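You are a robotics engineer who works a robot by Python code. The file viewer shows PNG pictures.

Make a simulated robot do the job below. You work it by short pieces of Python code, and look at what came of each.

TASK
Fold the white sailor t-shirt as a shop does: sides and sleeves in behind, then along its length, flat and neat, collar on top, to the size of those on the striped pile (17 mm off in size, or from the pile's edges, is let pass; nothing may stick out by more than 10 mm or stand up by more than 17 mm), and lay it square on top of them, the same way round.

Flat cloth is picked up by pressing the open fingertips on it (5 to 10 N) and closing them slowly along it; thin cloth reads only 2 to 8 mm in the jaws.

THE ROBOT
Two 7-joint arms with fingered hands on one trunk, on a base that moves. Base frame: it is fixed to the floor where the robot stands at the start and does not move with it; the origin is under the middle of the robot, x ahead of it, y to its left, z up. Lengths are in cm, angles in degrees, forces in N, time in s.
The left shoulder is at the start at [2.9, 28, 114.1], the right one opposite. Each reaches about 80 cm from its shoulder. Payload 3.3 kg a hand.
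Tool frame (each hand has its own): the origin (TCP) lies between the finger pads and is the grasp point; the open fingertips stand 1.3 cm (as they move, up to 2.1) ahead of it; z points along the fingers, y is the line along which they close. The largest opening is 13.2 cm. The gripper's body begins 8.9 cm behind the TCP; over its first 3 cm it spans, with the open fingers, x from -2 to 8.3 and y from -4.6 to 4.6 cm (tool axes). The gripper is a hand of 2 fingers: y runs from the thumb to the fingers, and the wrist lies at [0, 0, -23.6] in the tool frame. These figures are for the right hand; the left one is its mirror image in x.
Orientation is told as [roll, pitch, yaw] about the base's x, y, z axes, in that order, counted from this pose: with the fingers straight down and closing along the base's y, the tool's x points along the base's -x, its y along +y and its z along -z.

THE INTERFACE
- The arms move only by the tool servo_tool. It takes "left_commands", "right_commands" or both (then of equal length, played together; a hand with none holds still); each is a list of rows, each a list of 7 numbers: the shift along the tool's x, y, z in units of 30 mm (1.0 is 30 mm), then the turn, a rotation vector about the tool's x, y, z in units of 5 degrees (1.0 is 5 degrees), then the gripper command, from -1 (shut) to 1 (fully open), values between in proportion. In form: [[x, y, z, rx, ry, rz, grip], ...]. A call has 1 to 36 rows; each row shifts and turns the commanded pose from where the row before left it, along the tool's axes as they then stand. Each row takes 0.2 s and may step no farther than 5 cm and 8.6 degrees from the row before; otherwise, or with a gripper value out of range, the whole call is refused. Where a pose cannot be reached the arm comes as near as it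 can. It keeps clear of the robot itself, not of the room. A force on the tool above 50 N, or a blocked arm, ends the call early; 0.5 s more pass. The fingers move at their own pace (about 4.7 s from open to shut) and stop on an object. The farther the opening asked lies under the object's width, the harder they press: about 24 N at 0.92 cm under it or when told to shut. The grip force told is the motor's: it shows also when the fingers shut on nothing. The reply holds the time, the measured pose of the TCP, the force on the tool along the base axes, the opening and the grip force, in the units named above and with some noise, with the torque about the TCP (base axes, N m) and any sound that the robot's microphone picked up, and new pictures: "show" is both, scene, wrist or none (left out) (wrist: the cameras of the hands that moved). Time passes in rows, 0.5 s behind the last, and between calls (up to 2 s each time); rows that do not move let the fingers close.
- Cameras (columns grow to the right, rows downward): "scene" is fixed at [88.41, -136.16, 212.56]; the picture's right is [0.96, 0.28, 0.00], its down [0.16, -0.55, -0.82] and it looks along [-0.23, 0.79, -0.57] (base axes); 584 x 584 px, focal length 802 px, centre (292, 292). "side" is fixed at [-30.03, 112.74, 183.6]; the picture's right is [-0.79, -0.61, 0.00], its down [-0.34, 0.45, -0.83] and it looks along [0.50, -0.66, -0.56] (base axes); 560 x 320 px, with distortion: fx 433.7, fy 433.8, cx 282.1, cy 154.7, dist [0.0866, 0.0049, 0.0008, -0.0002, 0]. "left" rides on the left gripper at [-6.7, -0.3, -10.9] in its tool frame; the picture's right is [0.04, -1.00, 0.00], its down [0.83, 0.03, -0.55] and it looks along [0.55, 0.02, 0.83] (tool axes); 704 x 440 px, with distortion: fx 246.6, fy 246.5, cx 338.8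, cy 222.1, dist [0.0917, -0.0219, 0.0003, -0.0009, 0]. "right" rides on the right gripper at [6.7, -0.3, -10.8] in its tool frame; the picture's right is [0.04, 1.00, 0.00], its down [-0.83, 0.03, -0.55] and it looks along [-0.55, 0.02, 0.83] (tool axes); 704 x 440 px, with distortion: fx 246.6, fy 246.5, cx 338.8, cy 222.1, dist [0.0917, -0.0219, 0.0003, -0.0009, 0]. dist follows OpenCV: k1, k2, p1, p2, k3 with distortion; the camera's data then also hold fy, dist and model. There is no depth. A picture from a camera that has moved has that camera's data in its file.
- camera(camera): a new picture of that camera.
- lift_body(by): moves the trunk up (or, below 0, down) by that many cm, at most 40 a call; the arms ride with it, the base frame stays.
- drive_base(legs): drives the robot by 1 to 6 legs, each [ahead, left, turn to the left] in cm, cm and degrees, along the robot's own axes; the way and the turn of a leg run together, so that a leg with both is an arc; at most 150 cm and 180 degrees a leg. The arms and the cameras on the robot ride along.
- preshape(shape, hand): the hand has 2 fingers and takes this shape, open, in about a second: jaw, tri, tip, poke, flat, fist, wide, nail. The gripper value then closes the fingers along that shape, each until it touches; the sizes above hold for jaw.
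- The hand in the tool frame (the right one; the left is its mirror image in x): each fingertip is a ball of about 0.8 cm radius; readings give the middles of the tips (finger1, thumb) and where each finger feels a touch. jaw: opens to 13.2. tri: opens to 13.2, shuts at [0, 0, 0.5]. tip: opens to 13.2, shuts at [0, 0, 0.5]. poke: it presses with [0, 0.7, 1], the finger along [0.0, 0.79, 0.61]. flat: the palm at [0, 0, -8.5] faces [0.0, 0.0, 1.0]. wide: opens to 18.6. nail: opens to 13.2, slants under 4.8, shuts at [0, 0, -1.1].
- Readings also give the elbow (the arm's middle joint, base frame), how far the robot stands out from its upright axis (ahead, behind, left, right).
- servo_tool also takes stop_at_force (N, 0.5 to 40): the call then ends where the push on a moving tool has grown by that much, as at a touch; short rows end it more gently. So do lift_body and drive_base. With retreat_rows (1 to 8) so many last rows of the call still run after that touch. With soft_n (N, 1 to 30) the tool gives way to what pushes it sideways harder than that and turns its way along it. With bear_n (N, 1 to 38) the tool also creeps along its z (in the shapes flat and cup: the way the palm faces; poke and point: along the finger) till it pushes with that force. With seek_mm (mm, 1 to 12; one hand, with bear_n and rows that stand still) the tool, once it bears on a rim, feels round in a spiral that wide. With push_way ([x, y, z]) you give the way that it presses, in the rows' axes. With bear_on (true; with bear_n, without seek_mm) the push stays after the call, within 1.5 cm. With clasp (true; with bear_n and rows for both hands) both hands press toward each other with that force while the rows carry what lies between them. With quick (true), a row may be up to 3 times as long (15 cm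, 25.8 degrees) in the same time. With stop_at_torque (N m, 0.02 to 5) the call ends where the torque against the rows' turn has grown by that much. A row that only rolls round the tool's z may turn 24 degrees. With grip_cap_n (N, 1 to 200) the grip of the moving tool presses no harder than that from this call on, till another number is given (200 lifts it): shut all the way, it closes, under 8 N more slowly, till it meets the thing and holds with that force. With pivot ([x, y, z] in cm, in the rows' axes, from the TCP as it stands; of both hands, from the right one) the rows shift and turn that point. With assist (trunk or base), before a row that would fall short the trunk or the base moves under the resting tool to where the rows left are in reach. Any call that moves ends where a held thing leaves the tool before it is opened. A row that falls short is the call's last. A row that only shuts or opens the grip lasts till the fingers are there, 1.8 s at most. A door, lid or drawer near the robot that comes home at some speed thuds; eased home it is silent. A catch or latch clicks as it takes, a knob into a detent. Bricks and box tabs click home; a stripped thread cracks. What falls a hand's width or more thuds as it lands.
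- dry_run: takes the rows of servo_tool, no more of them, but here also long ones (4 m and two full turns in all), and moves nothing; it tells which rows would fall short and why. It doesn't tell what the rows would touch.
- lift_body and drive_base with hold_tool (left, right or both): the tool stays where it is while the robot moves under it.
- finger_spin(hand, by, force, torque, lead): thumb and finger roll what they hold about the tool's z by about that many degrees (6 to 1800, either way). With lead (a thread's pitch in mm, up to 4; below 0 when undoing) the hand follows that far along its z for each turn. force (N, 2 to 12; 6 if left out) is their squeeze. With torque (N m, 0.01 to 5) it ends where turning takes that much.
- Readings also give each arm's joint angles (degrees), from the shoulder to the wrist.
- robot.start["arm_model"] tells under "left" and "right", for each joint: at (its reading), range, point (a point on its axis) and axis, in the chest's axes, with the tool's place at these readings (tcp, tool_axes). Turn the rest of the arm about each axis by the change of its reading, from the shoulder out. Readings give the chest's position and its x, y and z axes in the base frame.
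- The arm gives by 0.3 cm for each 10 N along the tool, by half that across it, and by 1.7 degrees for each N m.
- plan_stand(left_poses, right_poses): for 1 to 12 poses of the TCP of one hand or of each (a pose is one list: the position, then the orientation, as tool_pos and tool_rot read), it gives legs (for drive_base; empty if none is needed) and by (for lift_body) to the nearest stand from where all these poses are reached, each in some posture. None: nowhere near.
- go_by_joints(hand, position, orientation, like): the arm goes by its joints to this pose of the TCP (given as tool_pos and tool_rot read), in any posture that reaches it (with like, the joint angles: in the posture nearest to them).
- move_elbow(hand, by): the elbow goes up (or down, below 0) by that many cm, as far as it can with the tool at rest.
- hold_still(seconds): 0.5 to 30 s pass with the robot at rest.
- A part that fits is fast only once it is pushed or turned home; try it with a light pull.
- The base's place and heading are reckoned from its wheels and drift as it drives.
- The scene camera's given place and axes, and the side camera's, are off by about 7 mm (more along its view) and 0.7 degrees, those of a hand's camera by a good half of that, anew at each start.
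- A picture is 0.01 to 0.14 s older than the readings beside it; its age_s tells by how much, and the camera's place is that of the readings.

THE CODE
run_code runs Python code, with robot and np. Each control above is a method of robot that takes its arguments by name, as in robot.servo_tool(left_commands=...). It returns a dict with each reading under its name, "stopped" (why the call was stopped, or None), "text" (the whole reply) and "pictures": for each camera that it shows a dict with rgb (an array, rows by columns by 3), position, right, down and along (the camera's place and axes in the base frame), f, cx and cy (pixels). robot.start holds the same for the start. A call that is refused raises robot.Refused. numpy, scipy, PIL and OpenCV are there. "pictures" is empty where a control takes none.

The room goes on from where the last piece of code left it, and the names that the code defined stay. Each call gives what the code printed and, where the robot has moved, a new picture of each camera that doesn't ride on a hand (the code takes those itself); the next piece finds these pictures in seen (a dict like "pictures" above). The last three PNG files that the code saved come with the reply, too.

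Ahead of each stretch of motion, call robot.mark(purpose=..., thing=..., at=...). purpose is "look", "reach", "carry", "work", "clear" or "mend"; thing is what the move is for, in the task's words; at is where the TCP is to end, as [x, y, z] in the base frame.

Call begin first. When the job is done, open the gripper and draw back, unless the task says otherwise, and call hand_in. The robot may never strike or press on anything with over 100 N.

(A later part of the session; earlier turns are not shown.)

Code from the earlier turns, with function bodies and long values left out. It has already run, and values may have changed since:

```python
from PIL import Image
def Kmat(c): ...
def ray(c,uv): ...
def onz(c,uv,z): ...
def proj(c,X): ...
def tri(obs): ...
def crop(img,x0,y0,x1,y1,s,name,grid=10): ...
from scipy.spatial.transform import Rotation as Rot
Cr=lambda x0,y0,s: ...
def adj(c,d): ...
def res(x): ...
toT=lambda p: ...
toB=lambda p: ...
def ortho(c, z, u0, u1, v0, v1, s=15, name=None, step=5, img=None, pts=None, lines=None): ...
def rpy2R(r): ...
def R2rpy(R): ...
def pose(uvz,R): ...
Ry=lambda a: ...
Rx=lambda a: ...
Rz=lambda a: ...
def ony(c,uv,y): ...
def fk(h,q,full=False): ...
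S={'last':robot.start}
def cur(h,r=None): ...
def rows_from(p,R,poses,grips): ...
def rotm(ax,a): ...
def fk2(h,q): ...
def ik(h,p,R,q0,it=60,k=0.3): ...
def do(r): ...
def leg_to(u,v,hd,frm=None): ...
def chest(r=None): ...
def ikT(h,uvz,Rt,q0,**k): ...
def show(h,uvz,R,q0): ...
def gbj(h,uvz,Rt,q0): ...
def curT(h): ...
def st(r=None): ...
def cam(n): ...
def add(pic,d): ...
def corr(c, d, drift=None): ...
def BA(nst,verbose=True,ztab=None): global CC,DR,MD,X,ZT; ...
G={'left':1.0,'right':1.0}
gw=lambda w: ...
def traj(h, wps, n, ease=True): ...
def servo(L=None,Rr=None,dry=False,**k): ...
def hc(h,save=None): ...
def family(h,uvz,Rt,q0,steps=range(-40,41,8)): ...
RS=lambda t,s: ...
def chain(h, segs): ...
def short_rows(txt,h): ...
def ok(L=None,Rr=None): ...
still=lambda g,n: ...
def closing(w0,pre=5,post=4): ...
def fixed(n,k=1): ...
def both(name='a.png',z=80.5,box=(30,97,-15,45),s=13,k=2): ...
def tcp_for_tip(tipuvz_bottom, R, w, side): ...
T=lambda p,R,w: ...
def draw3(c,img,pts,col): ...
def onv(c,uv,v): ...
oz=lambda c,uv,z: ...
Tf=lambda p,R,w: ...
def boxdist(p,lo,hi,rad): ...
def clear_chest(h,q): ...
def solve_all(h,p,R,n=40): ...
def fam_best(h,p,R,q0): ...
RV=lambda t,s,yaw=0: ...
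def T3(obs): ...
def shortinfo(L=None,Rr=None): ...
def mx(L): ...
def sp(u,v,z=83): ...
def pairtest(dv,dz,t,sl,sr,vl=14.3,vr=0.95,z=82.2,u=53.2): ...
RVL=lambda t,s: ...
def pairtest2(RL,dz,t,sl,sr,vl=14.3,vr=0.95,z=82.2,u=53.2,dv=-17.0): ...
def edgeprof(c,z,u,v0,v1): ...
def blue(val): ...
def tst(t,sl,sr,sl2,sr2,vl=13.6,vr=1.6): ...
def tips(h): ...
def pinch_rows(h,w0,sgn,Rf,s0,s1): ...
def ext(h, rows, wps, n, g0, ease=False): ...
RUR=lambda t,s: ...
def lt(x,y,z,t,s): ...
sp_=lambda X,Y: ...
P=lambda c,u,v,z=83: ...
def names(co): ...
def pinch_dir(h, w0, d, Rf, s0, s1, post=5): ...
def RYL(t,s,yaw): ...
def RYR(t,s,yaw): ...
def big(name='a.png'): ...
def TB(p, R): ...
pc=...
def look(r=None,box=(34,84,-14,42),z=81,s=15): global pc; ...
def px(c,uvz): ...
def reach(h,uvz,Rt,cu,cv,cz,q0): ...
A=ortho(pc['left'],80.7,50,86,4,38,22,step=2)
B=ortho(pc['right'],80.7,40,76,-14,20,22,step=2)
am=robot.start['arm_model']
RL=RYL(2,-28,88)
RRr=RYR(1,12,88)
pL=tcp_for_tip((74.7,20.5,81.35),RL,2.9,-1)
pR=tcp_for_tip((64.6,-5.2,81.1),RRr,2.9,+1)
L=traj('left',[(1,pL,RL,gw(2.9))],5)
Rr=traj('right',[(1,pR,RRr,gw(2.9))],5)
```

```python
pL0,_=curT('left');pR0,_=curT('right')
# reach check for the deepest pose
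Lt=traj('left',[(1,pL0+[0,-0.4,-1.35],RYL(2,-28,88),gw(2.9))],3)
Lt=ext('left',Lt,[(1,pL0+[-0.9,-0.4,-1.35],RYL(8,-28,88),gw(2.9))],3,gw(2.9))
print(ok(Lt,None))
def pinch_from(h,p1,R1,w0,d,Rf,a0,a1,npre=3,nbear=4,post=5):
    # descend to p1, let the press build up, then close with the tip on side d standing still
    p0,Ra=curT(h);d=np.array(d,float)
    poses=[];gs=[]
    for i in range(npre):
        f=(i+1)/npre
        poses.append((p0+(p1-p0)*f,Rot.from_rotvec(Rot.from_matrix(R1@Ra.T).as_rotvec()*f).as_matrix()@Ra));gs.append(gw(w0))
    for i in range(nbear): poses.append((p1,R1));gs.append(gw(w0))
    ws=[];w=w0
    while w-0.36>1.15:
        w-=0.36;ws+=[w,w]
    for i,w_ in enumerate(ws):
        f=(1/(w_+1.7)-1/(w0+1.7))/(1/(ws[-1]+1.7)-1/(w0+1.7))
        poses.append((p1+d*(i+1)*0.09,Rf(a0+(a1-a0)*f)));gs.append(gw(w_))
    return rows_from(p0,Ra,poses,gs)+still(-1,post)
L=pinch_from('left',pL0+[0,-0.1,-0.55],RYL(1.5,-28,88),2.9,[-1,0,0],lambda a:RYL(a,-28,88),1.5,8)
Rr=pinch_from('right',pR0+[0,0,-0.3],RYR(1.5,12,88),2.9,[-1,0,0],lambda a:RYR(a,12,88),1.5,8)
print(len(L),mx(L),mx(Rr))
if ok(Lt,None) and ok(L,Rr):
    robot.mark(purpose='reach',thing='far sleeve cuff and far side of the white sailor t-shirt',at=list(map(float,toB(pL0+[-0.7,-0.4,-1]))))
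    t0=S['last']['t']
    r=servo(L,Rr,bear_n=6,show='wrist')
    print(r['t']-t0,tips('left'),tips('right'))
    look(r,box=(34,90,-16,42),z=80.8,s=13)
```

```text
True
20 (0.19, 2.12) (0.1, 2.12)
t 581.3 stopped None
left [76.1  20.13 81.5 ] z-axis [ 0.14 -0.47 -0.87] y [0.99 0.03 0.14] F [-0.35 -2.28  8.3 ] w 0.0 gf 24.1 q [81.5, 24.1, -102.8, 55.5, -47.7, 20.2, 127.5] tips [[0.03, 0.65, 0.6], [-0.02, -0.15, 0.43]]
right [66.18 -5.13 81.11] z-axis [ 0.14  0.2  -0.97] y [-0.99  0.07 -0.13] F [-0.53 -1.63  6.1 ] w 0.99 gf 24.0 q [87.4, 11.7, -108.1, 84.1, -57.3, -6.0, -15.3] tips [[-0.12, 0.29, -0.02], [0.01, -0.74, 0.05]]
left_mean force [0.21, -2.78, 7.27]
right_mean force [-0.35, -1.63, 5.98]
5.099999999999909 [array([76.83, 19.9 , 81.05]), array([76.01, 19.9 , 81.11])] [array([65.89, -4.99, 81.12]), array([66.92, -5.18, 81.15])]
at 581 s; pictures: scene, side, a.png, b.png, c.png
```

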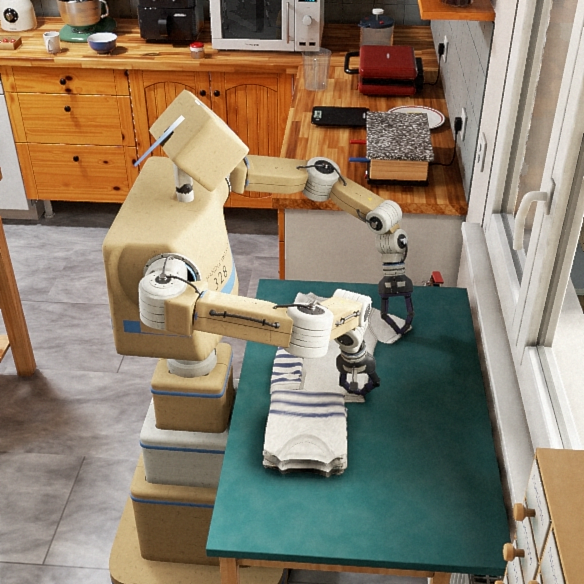

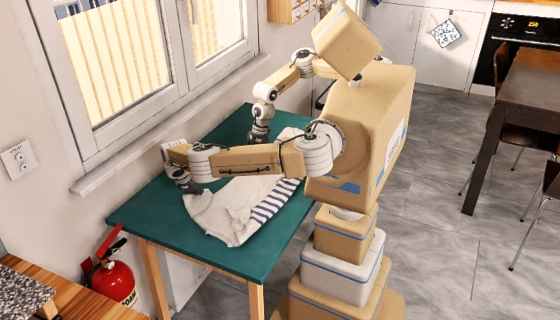

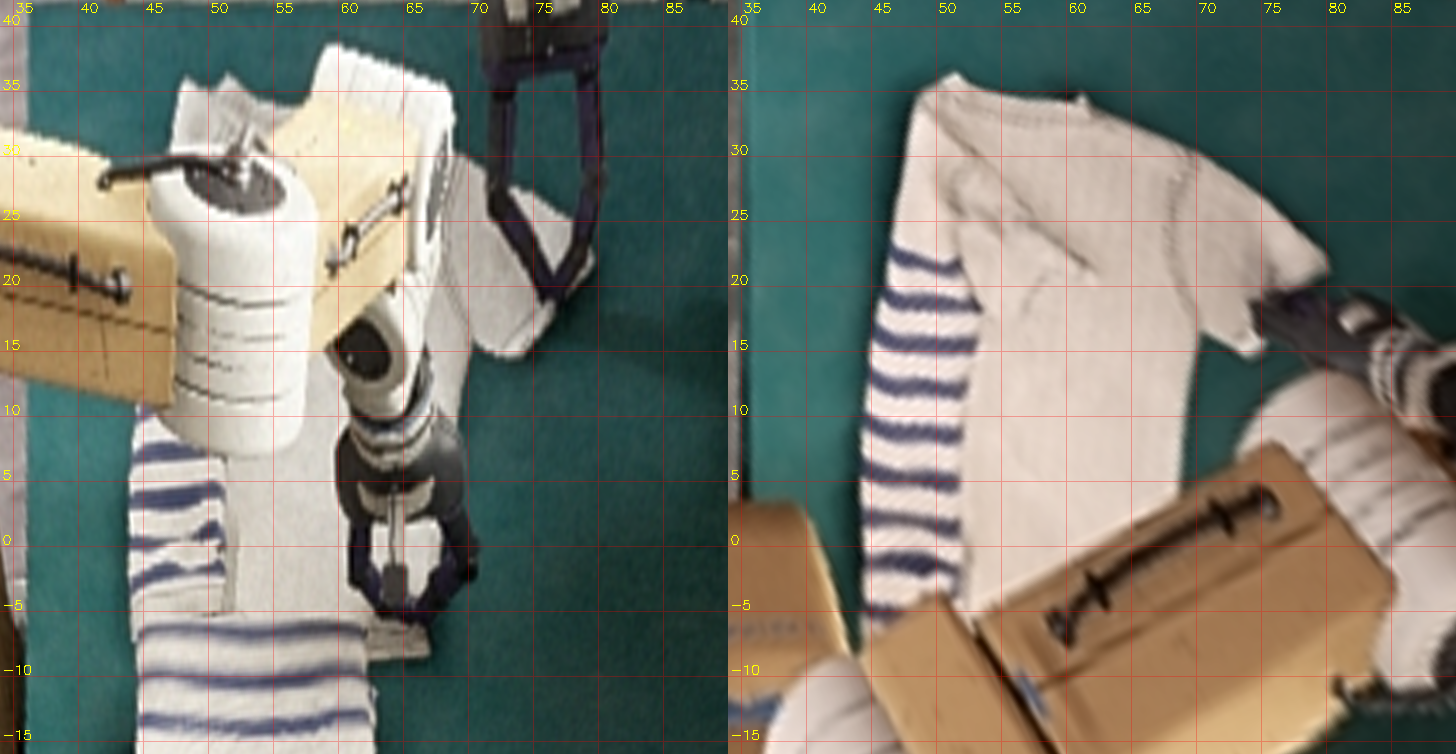

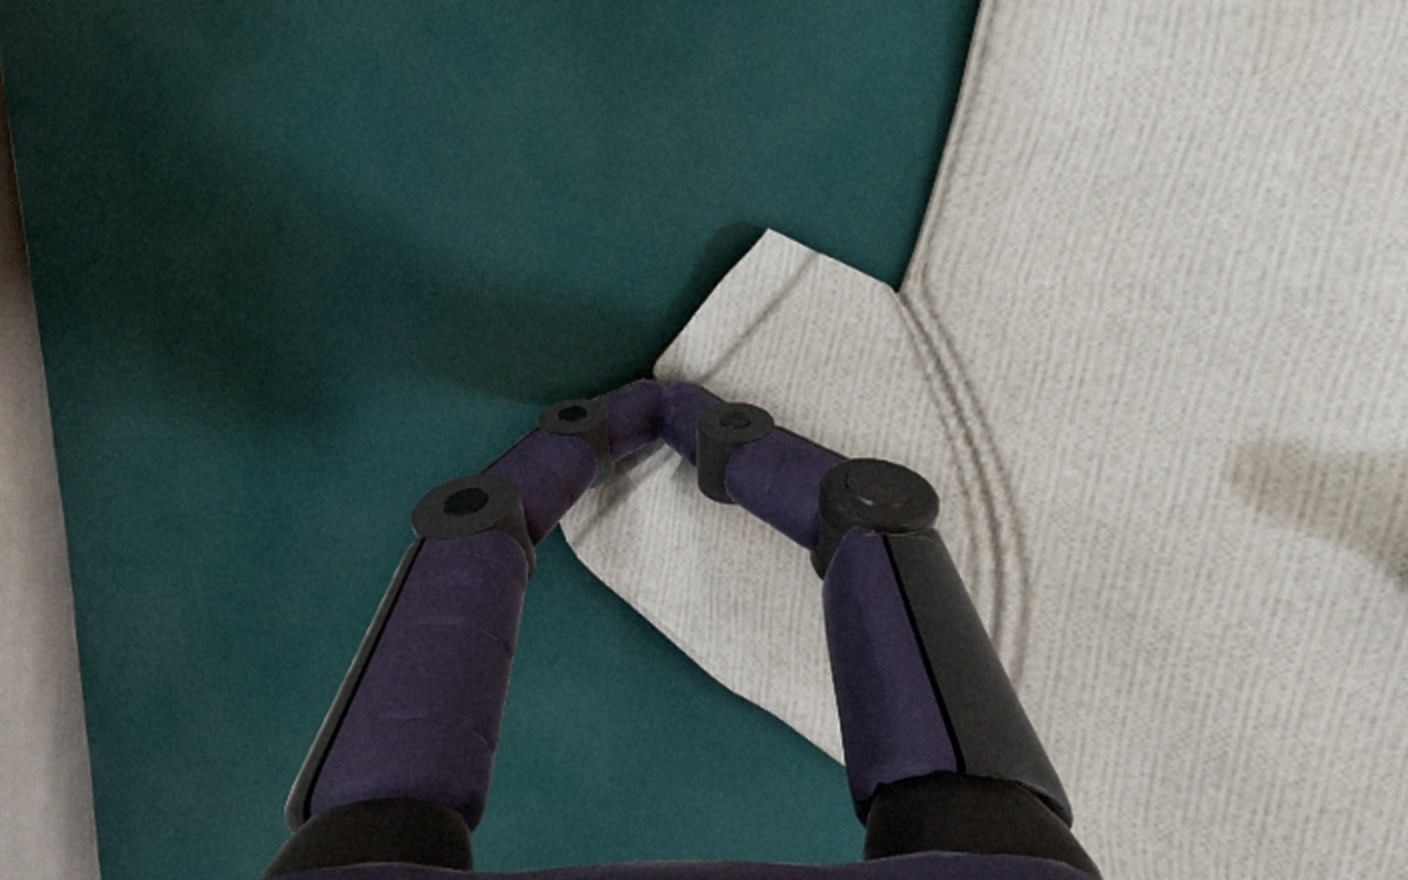

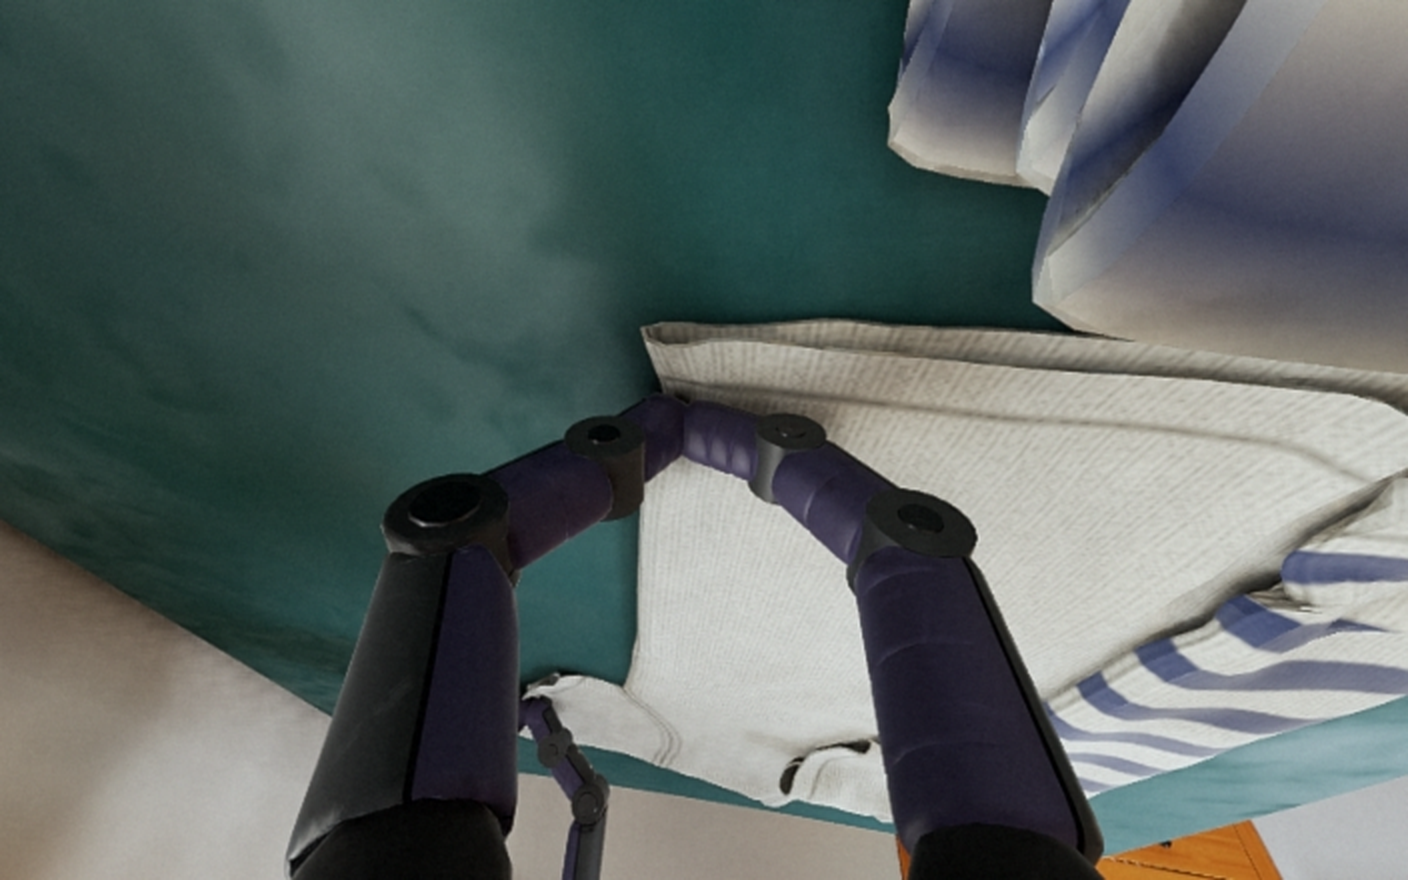

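```python
pL0,_=curT('left');pR0,_=curT('right')
L=traj('left',[(1,pL0+[-0.4,0.3,2.2],RYL(8,-28,88),-1)],6)
Rr=traj('right',[(0.35,pR0+[0.1,0.1,0.8],RYR(8,12,88),-1),(1,pR0+[1.1,0.7,1.4],RYR(8,12,88),-1)],6)
print(mx(L),mx(Rr))
if ok(L,Rr):
    robot.mark(purpose='work',thing='fold the far side and sleeve of the white sailor t-shirt in',at=list(map(float,toB(np.array([52.6,22,83.9])))))
    r=servo(L,Rr,show='wrist')
    print(tips('left'),tips('right'))
    look(r,box=(34,90,-16,42),z=80.8,s=13)
```

```text
(0.56, 0.05) (0.5, 0.29)
t 582.5 stopped stopped in row 5 (right hand): the held thing left the tool; the commanded pose is now the measured one
left [75.85 20.37 83.08] z-axis [ 0.14 -0.46 -0.87] y [0.99 0.03 0.14] F [ 1.49 -3.26  0.9 ] w 0.0 gf 22.9 q [83.2, 26.3, -101.3, 60.0, -49.8, 18.6, 128.8] tips [[0.03, 0.65, 0.6], [0.03, -0.28, 0.4]]
right [66.99 -4.69 82.25] z-axis [ 0.13  0.21 -0.97] y [-0.99  0.06 -0.12] F [-0.12 -0.08  0.  ] w 0.21 gf 0.1 q [88.7, 11.3, -107.3, 82.8, -58.1, -4.0, -16.2] tips [[-0.01, 0.65, 0.35], [0.0, -0.88, 0.32]]
[array([76.58, 20.14, 82.63]), array([75.63, 20.2 , 82.68])] [array([66.39, -4.56, 81.83]), array([67.9 , -4.67, 82.05])]
at 583 s; pictures: scene, side, a.png, b.png, c.png
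```

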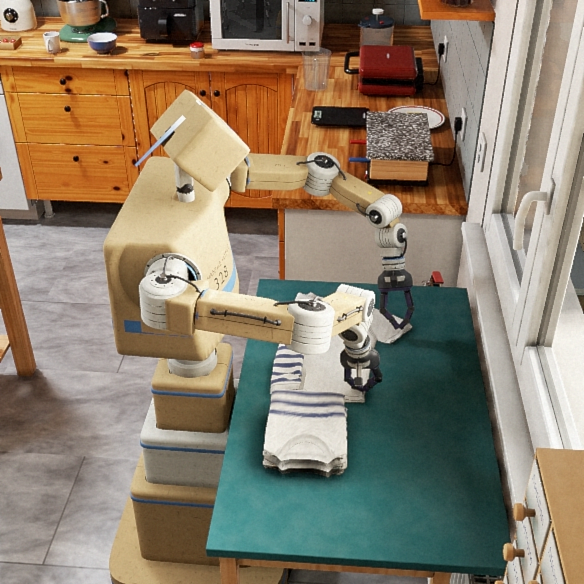

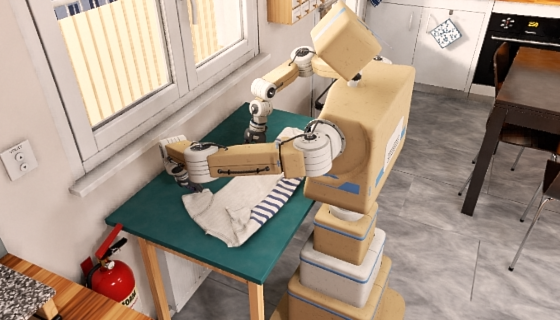

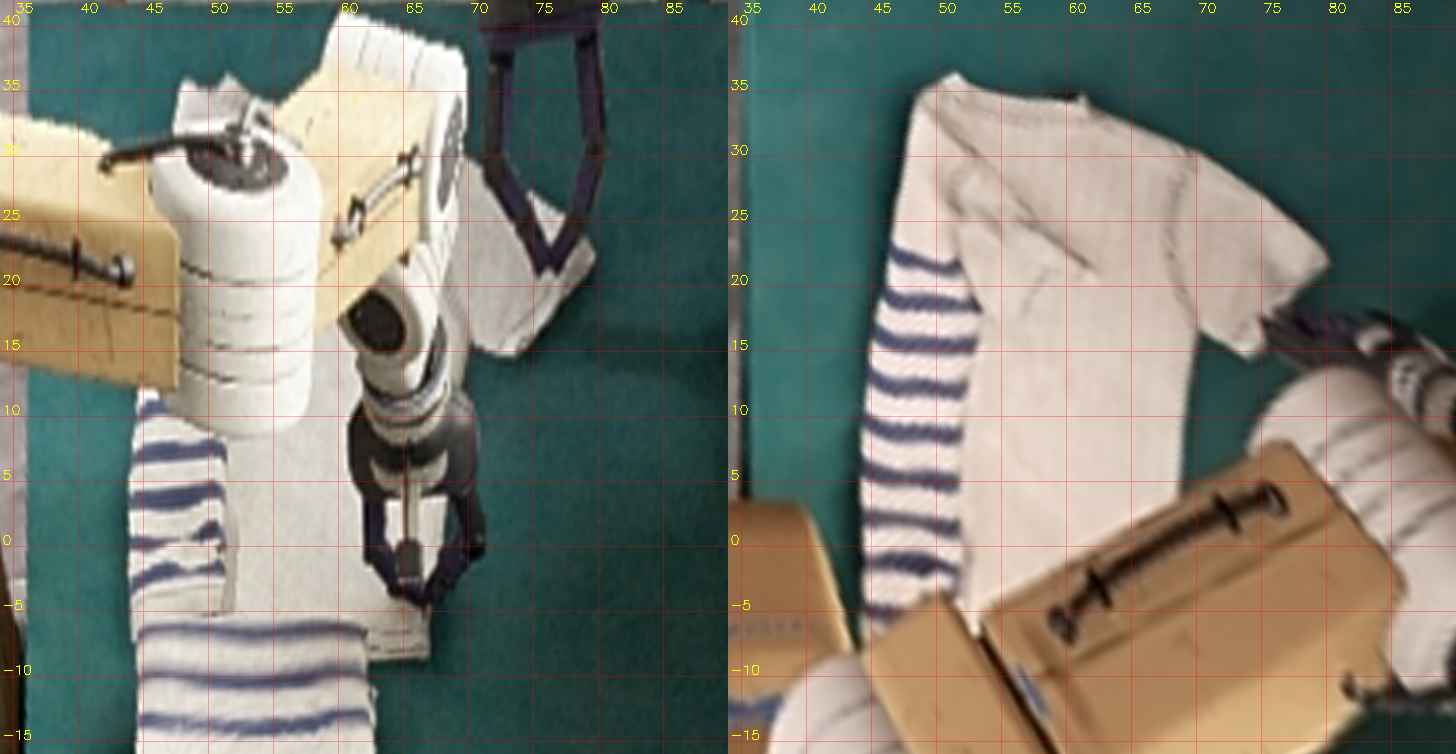

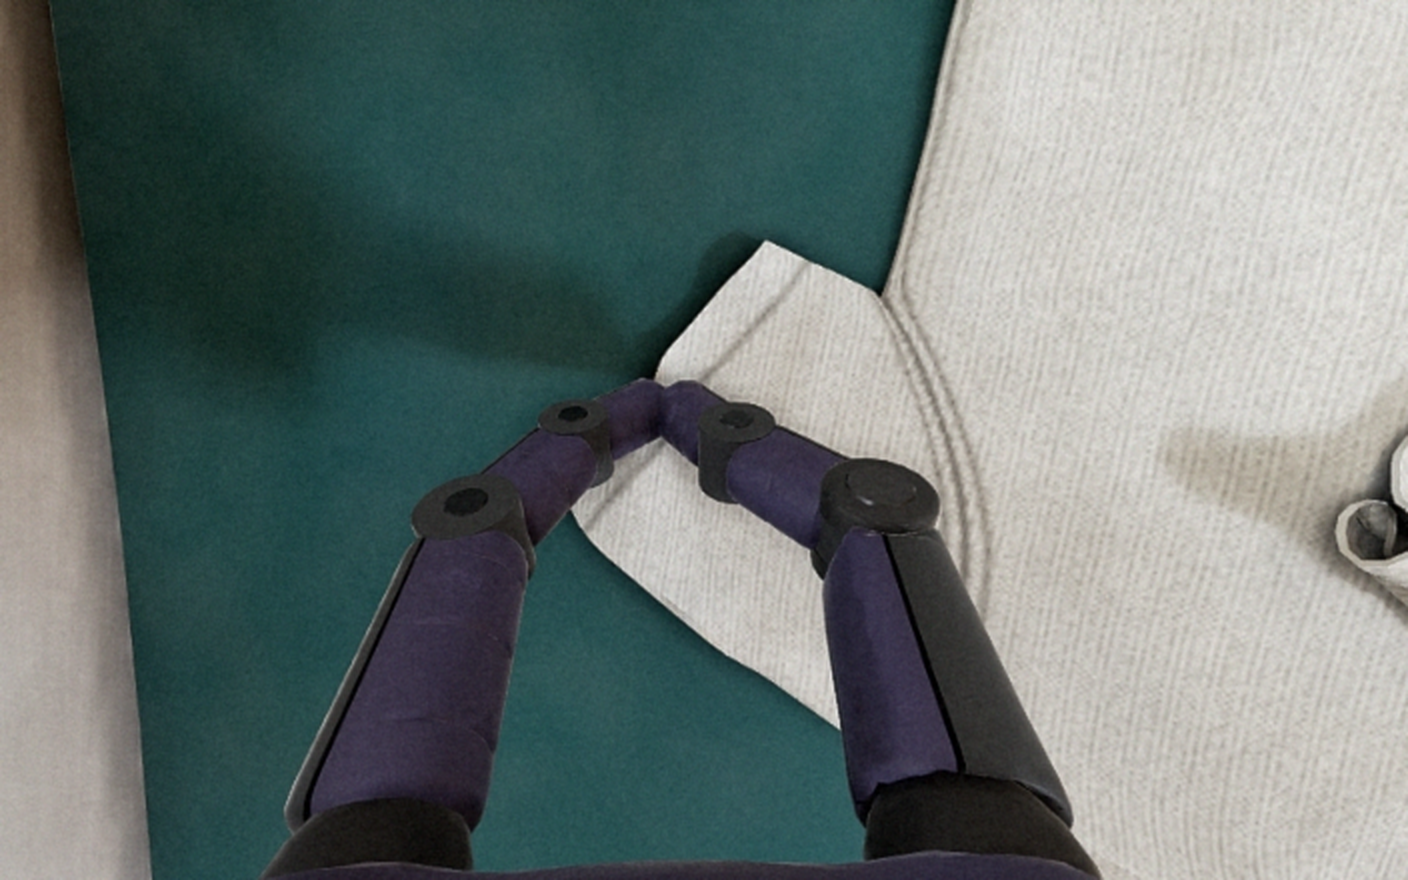

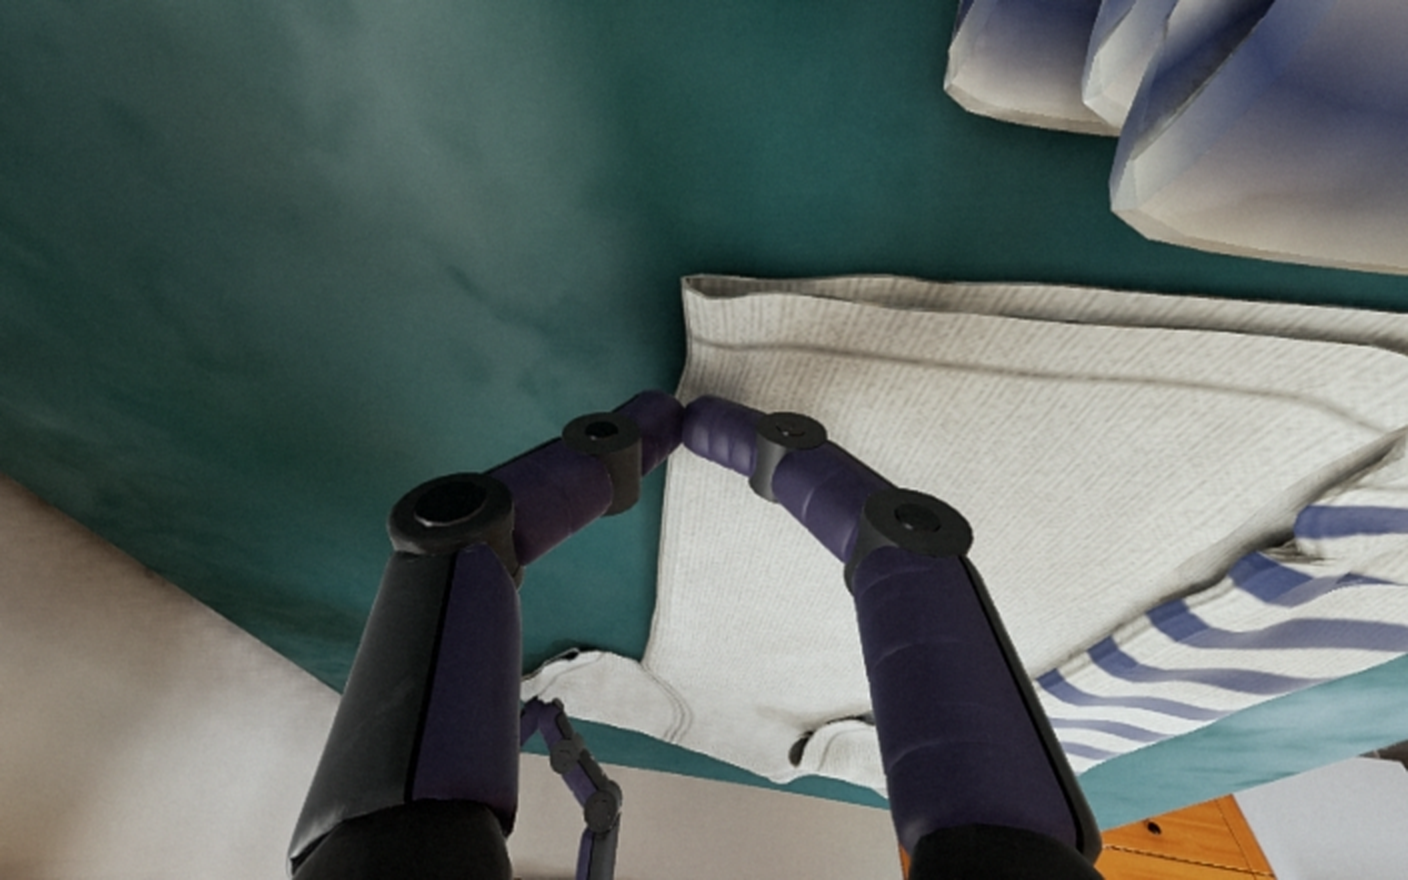

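```python
import linecache
A=ortho(pc['left'],80.9,62,86,8,32,30,step=2);B=ortho(pc['right'],80.7,52,76,-14,10,30,step=2)
Image.fromarray(np.hstack([A,B])).save('d.png')
G['left']=-1;G['right']=-1
w=3.8
RL=RYL(1,-28,88);RRr=RYR(1,12,88)
pL=tcp_for_tip((74.75,20.9,81.1),RL,w,-1);pR=tcp_for_tip((64.4,-4.6,81.0),RRr,w,+1)
pL0,_=curT('left');pR0,_=curT('right')
L=traj('left',[(.7,pL+[0,0,.7],RL,gw(w)),(1,pL,RL,gw(w))],9);Rr=traj('right',[(.7,pR+[0,0,.6],RRr,gw(w)),(1,pR,RRr,gw(w))],9)
for rows in(L,Rr):
    for x in rows:x[6]=gw(w)
print(pL,pR,mx(L),mx(Rr))
Lt=ext('left',L,[(1,pL+[0,-.4,-1.1],RL,gw(w))],3,gw(w))
print('deep ok',ok(Lt,None))
```

```text
[77.49 21.07 82.43] [67.14 -4.81 82.32] (0.46, 1.77) (0.22, 1.7)
deep ok True
at 583 s; pictures: scene, side, d.png
```

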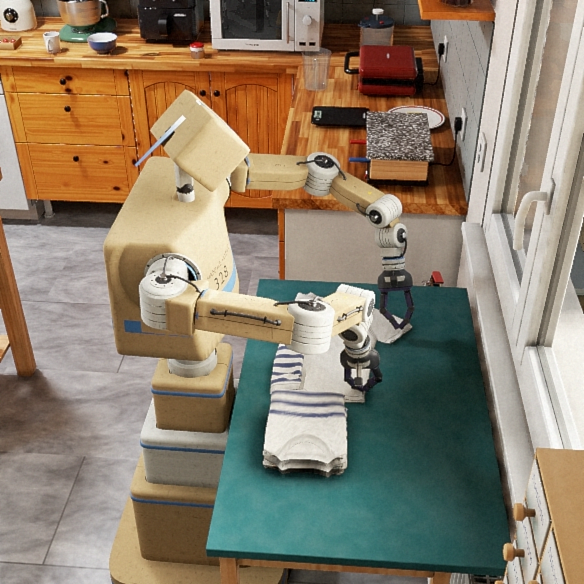

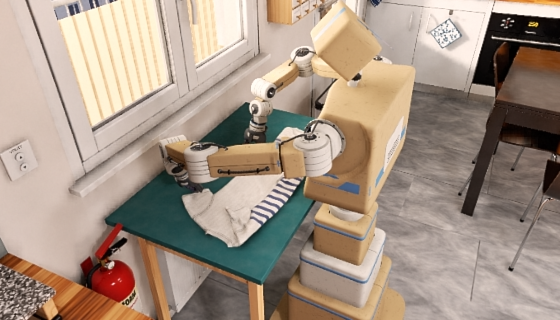

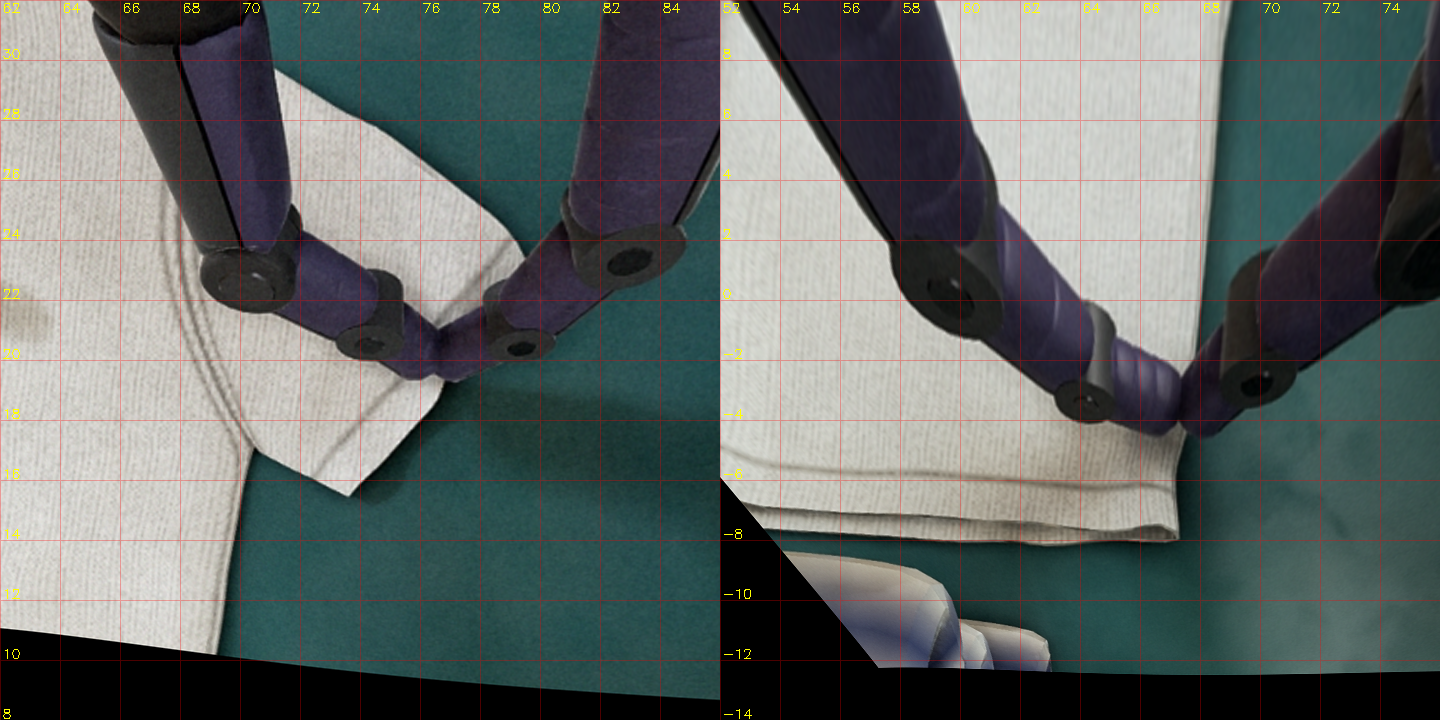

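```python
if ok(L,Rr):
    robot.mark(purpose='mend',thing='far sleeve cuff and far side of the white sailor t-shirt, gripped anew',at=list(map(float,toB(pL+[-.9,-.3,-.9]))))
    r=servo(L,Rr)
    print(tips('left'),tips('right'))
    pL0,_=curT('left');pR0,_=curT('right')
    L=pinch_from('left',pL0+[0,-0.1,-0.45],RYL(0.6,-28,88),w,[-1,0,0],lambda a:RYL(a,-28,88),0.6,1.5,npre=2,nbear=5,post=4)
    Rr=pinch_from('right',pR0+[0,0,-0.4],RYR(0.3,12,88),w,[-1,0,0],lambda a:RYR(a,12,88),0.3,1.0,npre=2,nbear=5,post=4)
    print(len(L),mx(L),mx(Rr))
    if ok(L,Rr):
        t0=S['last']['t']
        r=servo(L,Rr,bear_n=9,show='wrist')
        print(r['t']-t0,tips('left'),tips('right'))
        look(r,box=(34,90,-16,42),z=80.8,s=13)
```

```text
t 585.7 stopped None
left [77.7  21.04 82.41] z-axis [ 0.02 -0.47 -0.88] y [ 1.   -0.02  0.03] F [ 1.1  -3.18  1.  ] w 3.84 gf 0.0 q [83.6, 7.8, -123.2, 24.0, -46.9, 50.8, 125.6] tips [[0.0, 2.74, 0.5], [0.05, -2.75, 0.57]]
right [67.19 -4.86 82.34] z-axis [ 0.02  0.21 -0.98] y [-1.    0.04 -0.01] F [ 0.1  -0.02 -0.2 ] w 3.78 gf 0.0 q [89.1, 7.9, -107.8, 72.2, -60.6, 7.1, -21.8] tips [[0.01, 2.7, 0.45], [0.01, -2.72, 0.43]]
[array([80.45, 20.75, 82.06]), array([74.96, 20.87, 81.79])] [array([64.5 , -4.67, 81.87]), array([69.92, -4.89, 81.95])]
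25 (0.23, 0.29) (0.2, 0.37)
t 591.0 stopped None
left [76.39 20.38 81.23] z-axis [ 0.02 -0.47 -0.88] y [ 1.   -0.02  0.04] F [ 0.96 -2.33 10.5 ] w 1.23 gf 24.4 q [82.3, 10.3, -114.3, 29.2, -52.3, 41.4, 120.7] tips [[0.04, 0.82, 0.24], [0.01, -0.88, 0.12]]
right [66.07 -4.58 81.28] z-axis [ 0.03  0.21 -0.98] y [-1.    0.03 -0.02] F [ 3.22 -1.25 11.3 ] w 1.08 gf 24.4 q [87.5, 8.5, -107.7, 74.7, -59.7, 4.3, -20.8] tips [[0.03, 0.62, 0.28], [0.01, -1.02, 0.3]]
left_mean force [1.48, -2.08, 10.91]
left_touch [None, [0.49, -1.01, 1.11]]
right_mean force [3.33, 0.41, 8.5]
right_touch [None, [0.55, -1.12, 1.12]]
5.2999999999999545 [array([77.22, 20.28, 81.03]), array([75.52, 20.35, 81.09])] [array([65.46, -4.53, 80.99]), array([67.1 , -4.56, 81.  ])]
at 594 s; pictures: scene, side, a.png, b.png, c.png
```

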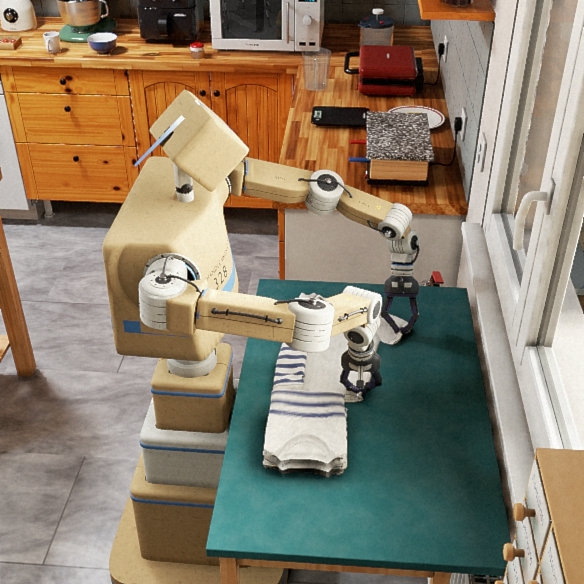

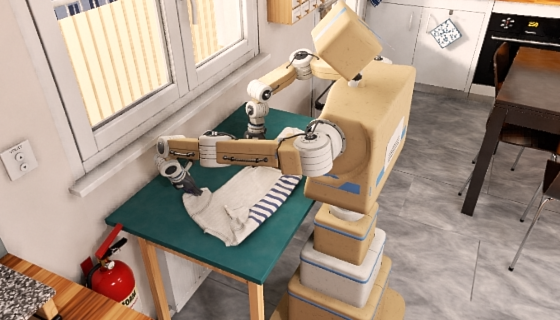

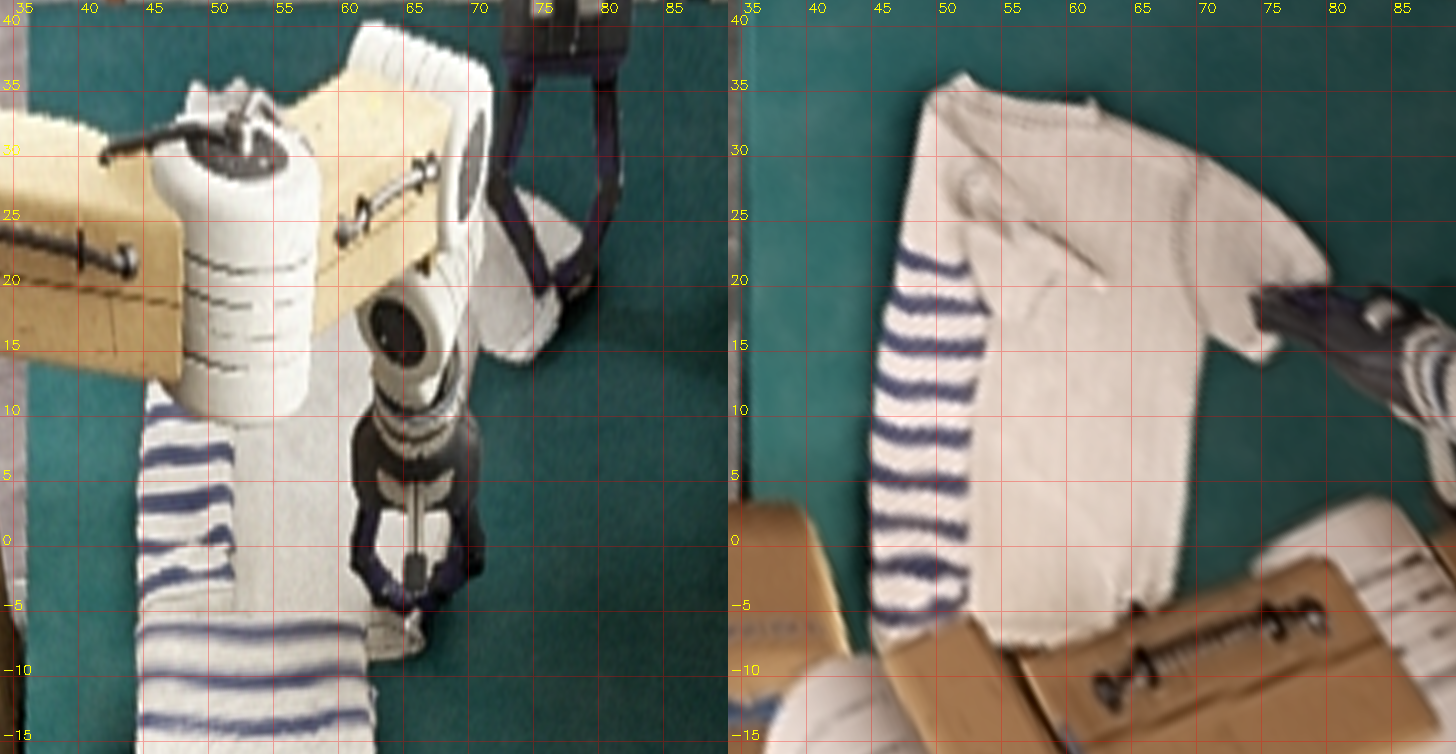

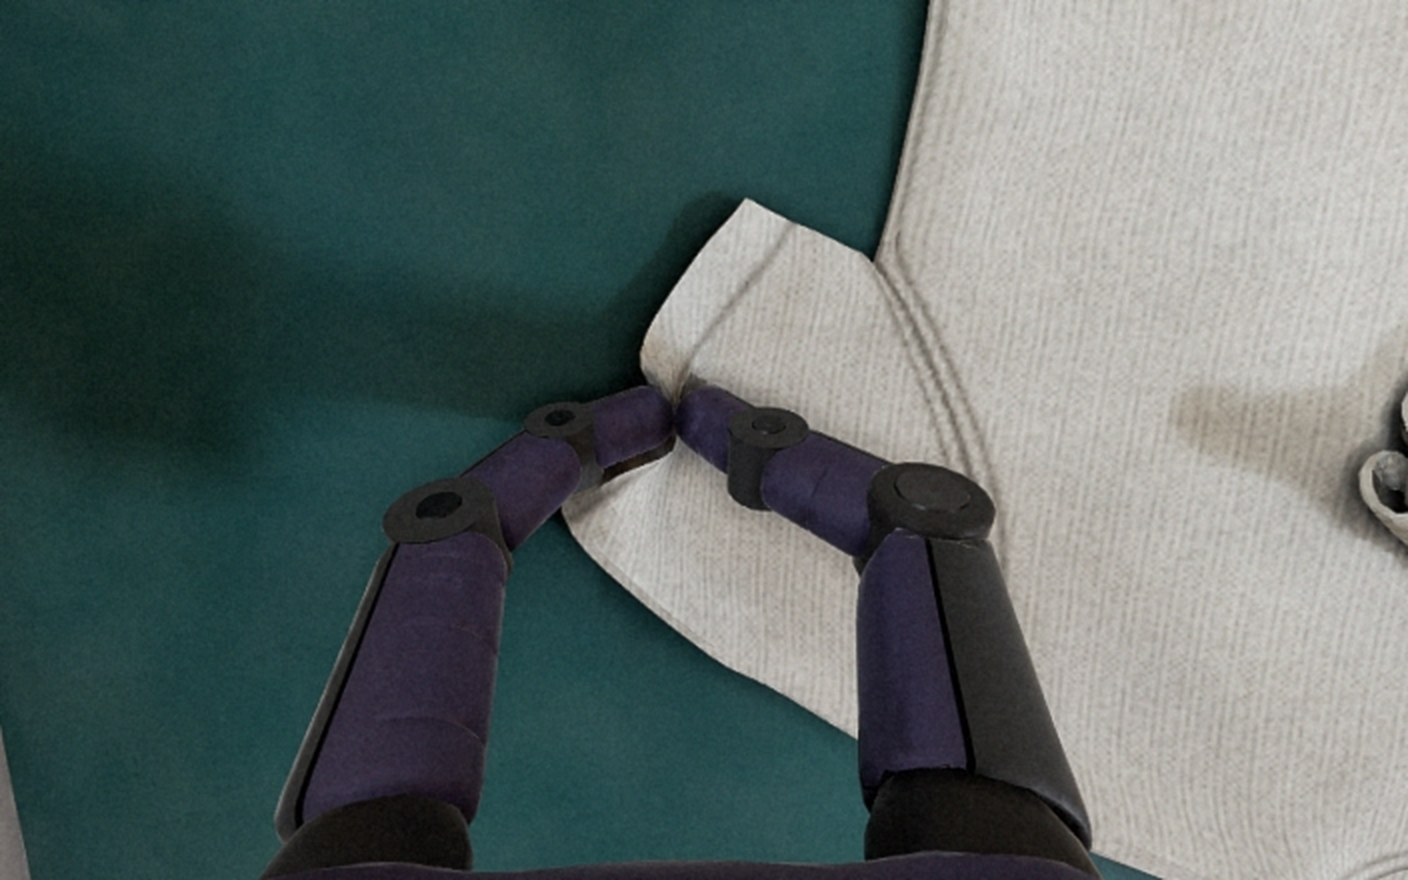

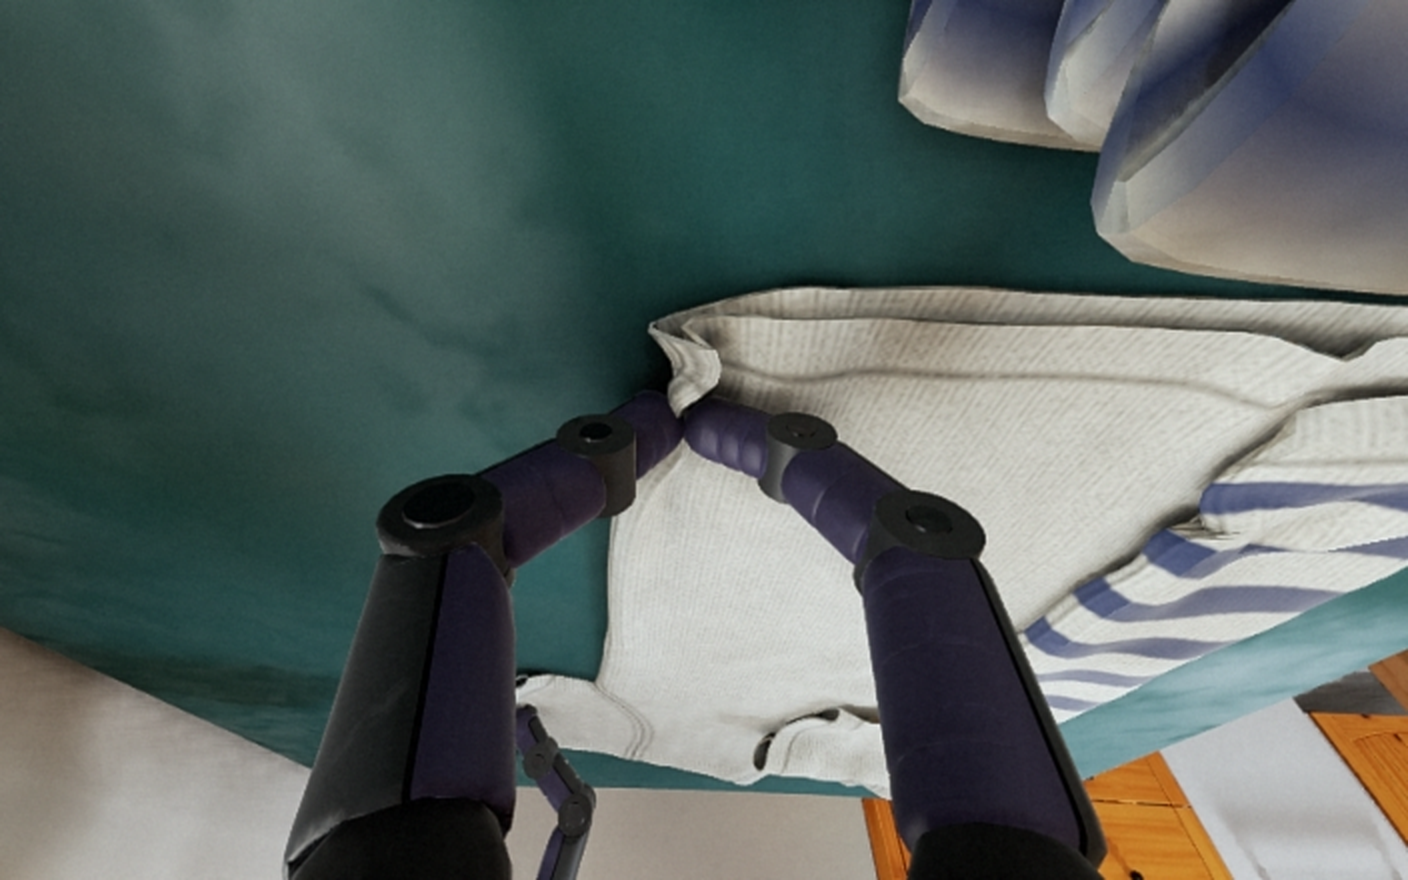

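```python
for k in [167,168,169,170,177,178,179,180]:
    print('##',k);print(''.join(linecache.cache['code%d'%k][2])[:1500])
sc=fixed('scene',3);sd=fixed('side',3)
Image.fromarray(np.hstack([ortho(sd,80.9,40,70,-12,38,17,step=2),ortho(sc,80.9,40,70,-12,38,17,step=2),ortho(pc['right'],80.9,40,70,-12,38,17,step=2)])).save('a.png')
```

```text
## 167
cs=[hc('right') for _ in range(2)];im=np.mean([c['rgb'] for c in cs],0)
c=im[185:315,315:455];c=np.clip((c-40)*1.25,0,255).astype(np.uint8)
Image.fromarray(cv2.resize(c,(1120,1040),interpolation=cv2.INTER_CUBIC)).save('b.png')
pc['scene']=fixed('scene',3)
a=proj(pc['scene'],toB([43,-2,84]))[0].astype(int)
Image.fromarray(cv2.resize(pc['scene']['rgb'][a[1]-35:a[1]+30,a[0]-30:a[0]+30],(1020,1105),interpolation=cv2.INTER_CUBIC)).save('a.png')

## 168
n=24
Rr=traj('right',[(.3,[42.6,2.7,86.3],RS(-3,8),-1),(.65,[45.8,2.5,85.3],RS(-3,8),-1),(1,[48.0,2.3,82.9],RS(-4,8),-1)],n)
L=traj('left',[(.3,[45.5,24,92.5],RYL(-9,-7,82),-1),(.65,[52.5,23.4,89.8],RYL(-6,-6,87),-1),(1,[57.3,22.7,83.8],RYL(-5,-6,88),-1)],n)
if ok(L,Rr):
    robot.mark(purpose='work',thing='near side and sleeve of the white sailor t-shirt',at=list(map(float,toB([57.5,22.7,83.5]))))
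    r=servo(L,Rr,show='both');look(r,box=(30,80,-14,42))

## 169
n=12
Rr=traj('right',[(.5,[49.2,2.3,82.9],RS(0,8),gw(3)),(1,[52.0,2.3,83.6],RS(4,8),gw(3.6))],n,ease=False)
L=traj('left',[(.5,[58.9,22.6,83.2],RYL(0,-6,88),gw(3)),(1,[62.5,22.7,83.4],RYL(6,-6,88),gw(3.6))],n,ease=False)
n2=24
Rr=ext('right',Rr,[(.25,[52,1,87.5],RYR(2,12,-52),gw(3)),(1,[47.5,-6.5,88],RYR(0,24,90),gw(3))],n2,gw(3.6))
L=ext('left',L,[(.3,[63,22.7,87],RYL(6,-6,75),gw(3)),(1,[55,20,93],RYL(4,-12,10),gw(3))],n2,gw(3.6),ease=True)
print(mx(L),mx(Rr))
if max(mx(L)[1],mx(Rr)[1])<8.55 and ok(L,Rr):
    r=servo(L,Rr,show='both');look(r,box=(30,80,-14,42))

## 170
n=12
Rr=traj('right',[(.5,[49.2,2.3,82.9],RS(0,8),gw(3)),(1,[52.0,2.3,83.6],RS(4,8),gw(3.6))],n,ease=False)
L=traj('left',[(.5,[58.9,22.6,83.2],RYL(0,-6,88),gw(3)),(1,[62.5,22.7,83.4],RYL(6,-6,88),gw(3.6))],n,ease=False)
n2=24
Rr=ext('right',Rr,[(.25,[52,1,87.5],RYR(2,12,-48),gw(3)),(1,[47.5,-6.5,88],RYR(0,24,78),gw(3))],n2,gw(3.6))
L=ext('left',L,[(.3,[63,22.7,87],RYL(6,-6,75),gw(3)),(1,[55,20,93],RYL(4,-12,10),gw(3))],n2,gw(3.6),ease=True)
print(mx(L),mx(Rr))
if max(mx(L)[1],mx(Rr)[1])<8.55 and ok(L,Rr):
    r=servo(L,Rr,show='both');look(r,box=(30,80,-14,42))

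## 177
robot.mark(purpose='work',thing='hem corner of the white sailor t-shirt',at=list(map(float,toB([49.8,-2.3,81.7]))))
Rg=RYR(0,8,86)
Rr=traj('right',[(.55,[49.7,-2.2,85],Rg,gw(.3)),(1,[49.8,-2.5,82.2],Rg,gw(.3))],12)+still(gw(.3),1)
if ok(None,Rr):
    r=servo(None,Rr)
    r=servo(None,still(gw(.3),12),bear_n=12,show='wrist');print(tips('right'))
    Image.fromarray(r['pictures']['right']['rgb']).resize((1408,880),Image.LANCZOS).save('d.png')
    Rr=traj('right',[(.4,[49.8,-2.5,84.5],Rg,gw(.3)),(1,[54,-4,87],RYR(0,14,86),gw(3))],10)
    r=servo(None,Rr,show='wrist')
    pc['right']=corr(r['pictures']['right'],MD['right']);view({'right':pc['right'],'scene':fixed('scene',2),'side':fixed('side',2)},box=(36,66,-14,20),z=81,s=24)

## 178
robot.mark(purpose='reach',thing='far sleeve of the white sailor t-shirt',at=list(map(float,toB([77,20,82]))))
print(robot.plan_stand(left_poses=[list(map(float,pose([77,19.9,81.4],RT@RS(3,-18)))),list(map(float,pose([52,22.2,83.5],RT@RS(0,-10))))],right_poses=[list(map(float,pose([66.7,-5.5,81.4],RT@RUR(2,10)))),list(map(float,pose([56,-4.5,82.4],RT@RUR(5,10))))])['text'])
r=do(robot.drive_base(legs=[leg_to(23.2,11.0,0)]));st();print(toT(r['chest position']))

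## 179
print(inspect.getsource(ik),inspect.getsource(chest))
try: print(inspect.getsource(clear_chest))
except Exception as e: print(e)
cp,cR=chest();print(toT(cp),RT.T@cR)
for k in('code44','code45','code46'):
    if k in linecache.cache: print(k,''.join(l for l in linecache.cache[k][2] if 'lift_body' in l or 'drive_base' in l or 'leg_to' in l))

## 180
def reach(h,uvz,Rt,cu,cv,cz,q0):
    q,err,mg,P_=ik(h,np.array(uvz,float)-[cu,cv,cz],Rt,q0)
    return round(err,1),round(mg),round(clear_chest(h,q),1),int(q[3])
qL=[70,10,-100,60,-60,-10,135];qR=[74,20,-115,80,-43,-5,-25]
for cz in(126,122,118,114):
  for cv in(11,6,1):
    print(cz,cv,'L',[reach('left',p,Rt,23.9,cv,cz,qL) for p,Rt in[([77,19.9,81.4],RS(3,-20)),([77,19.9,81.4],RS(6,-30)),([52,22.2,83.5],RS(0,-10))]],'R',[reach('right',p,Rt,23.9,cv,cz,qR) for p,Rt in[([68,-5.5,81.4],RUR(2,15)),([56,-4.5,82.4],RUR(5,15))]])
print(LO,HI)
at 596 s; pictures: a.png
```

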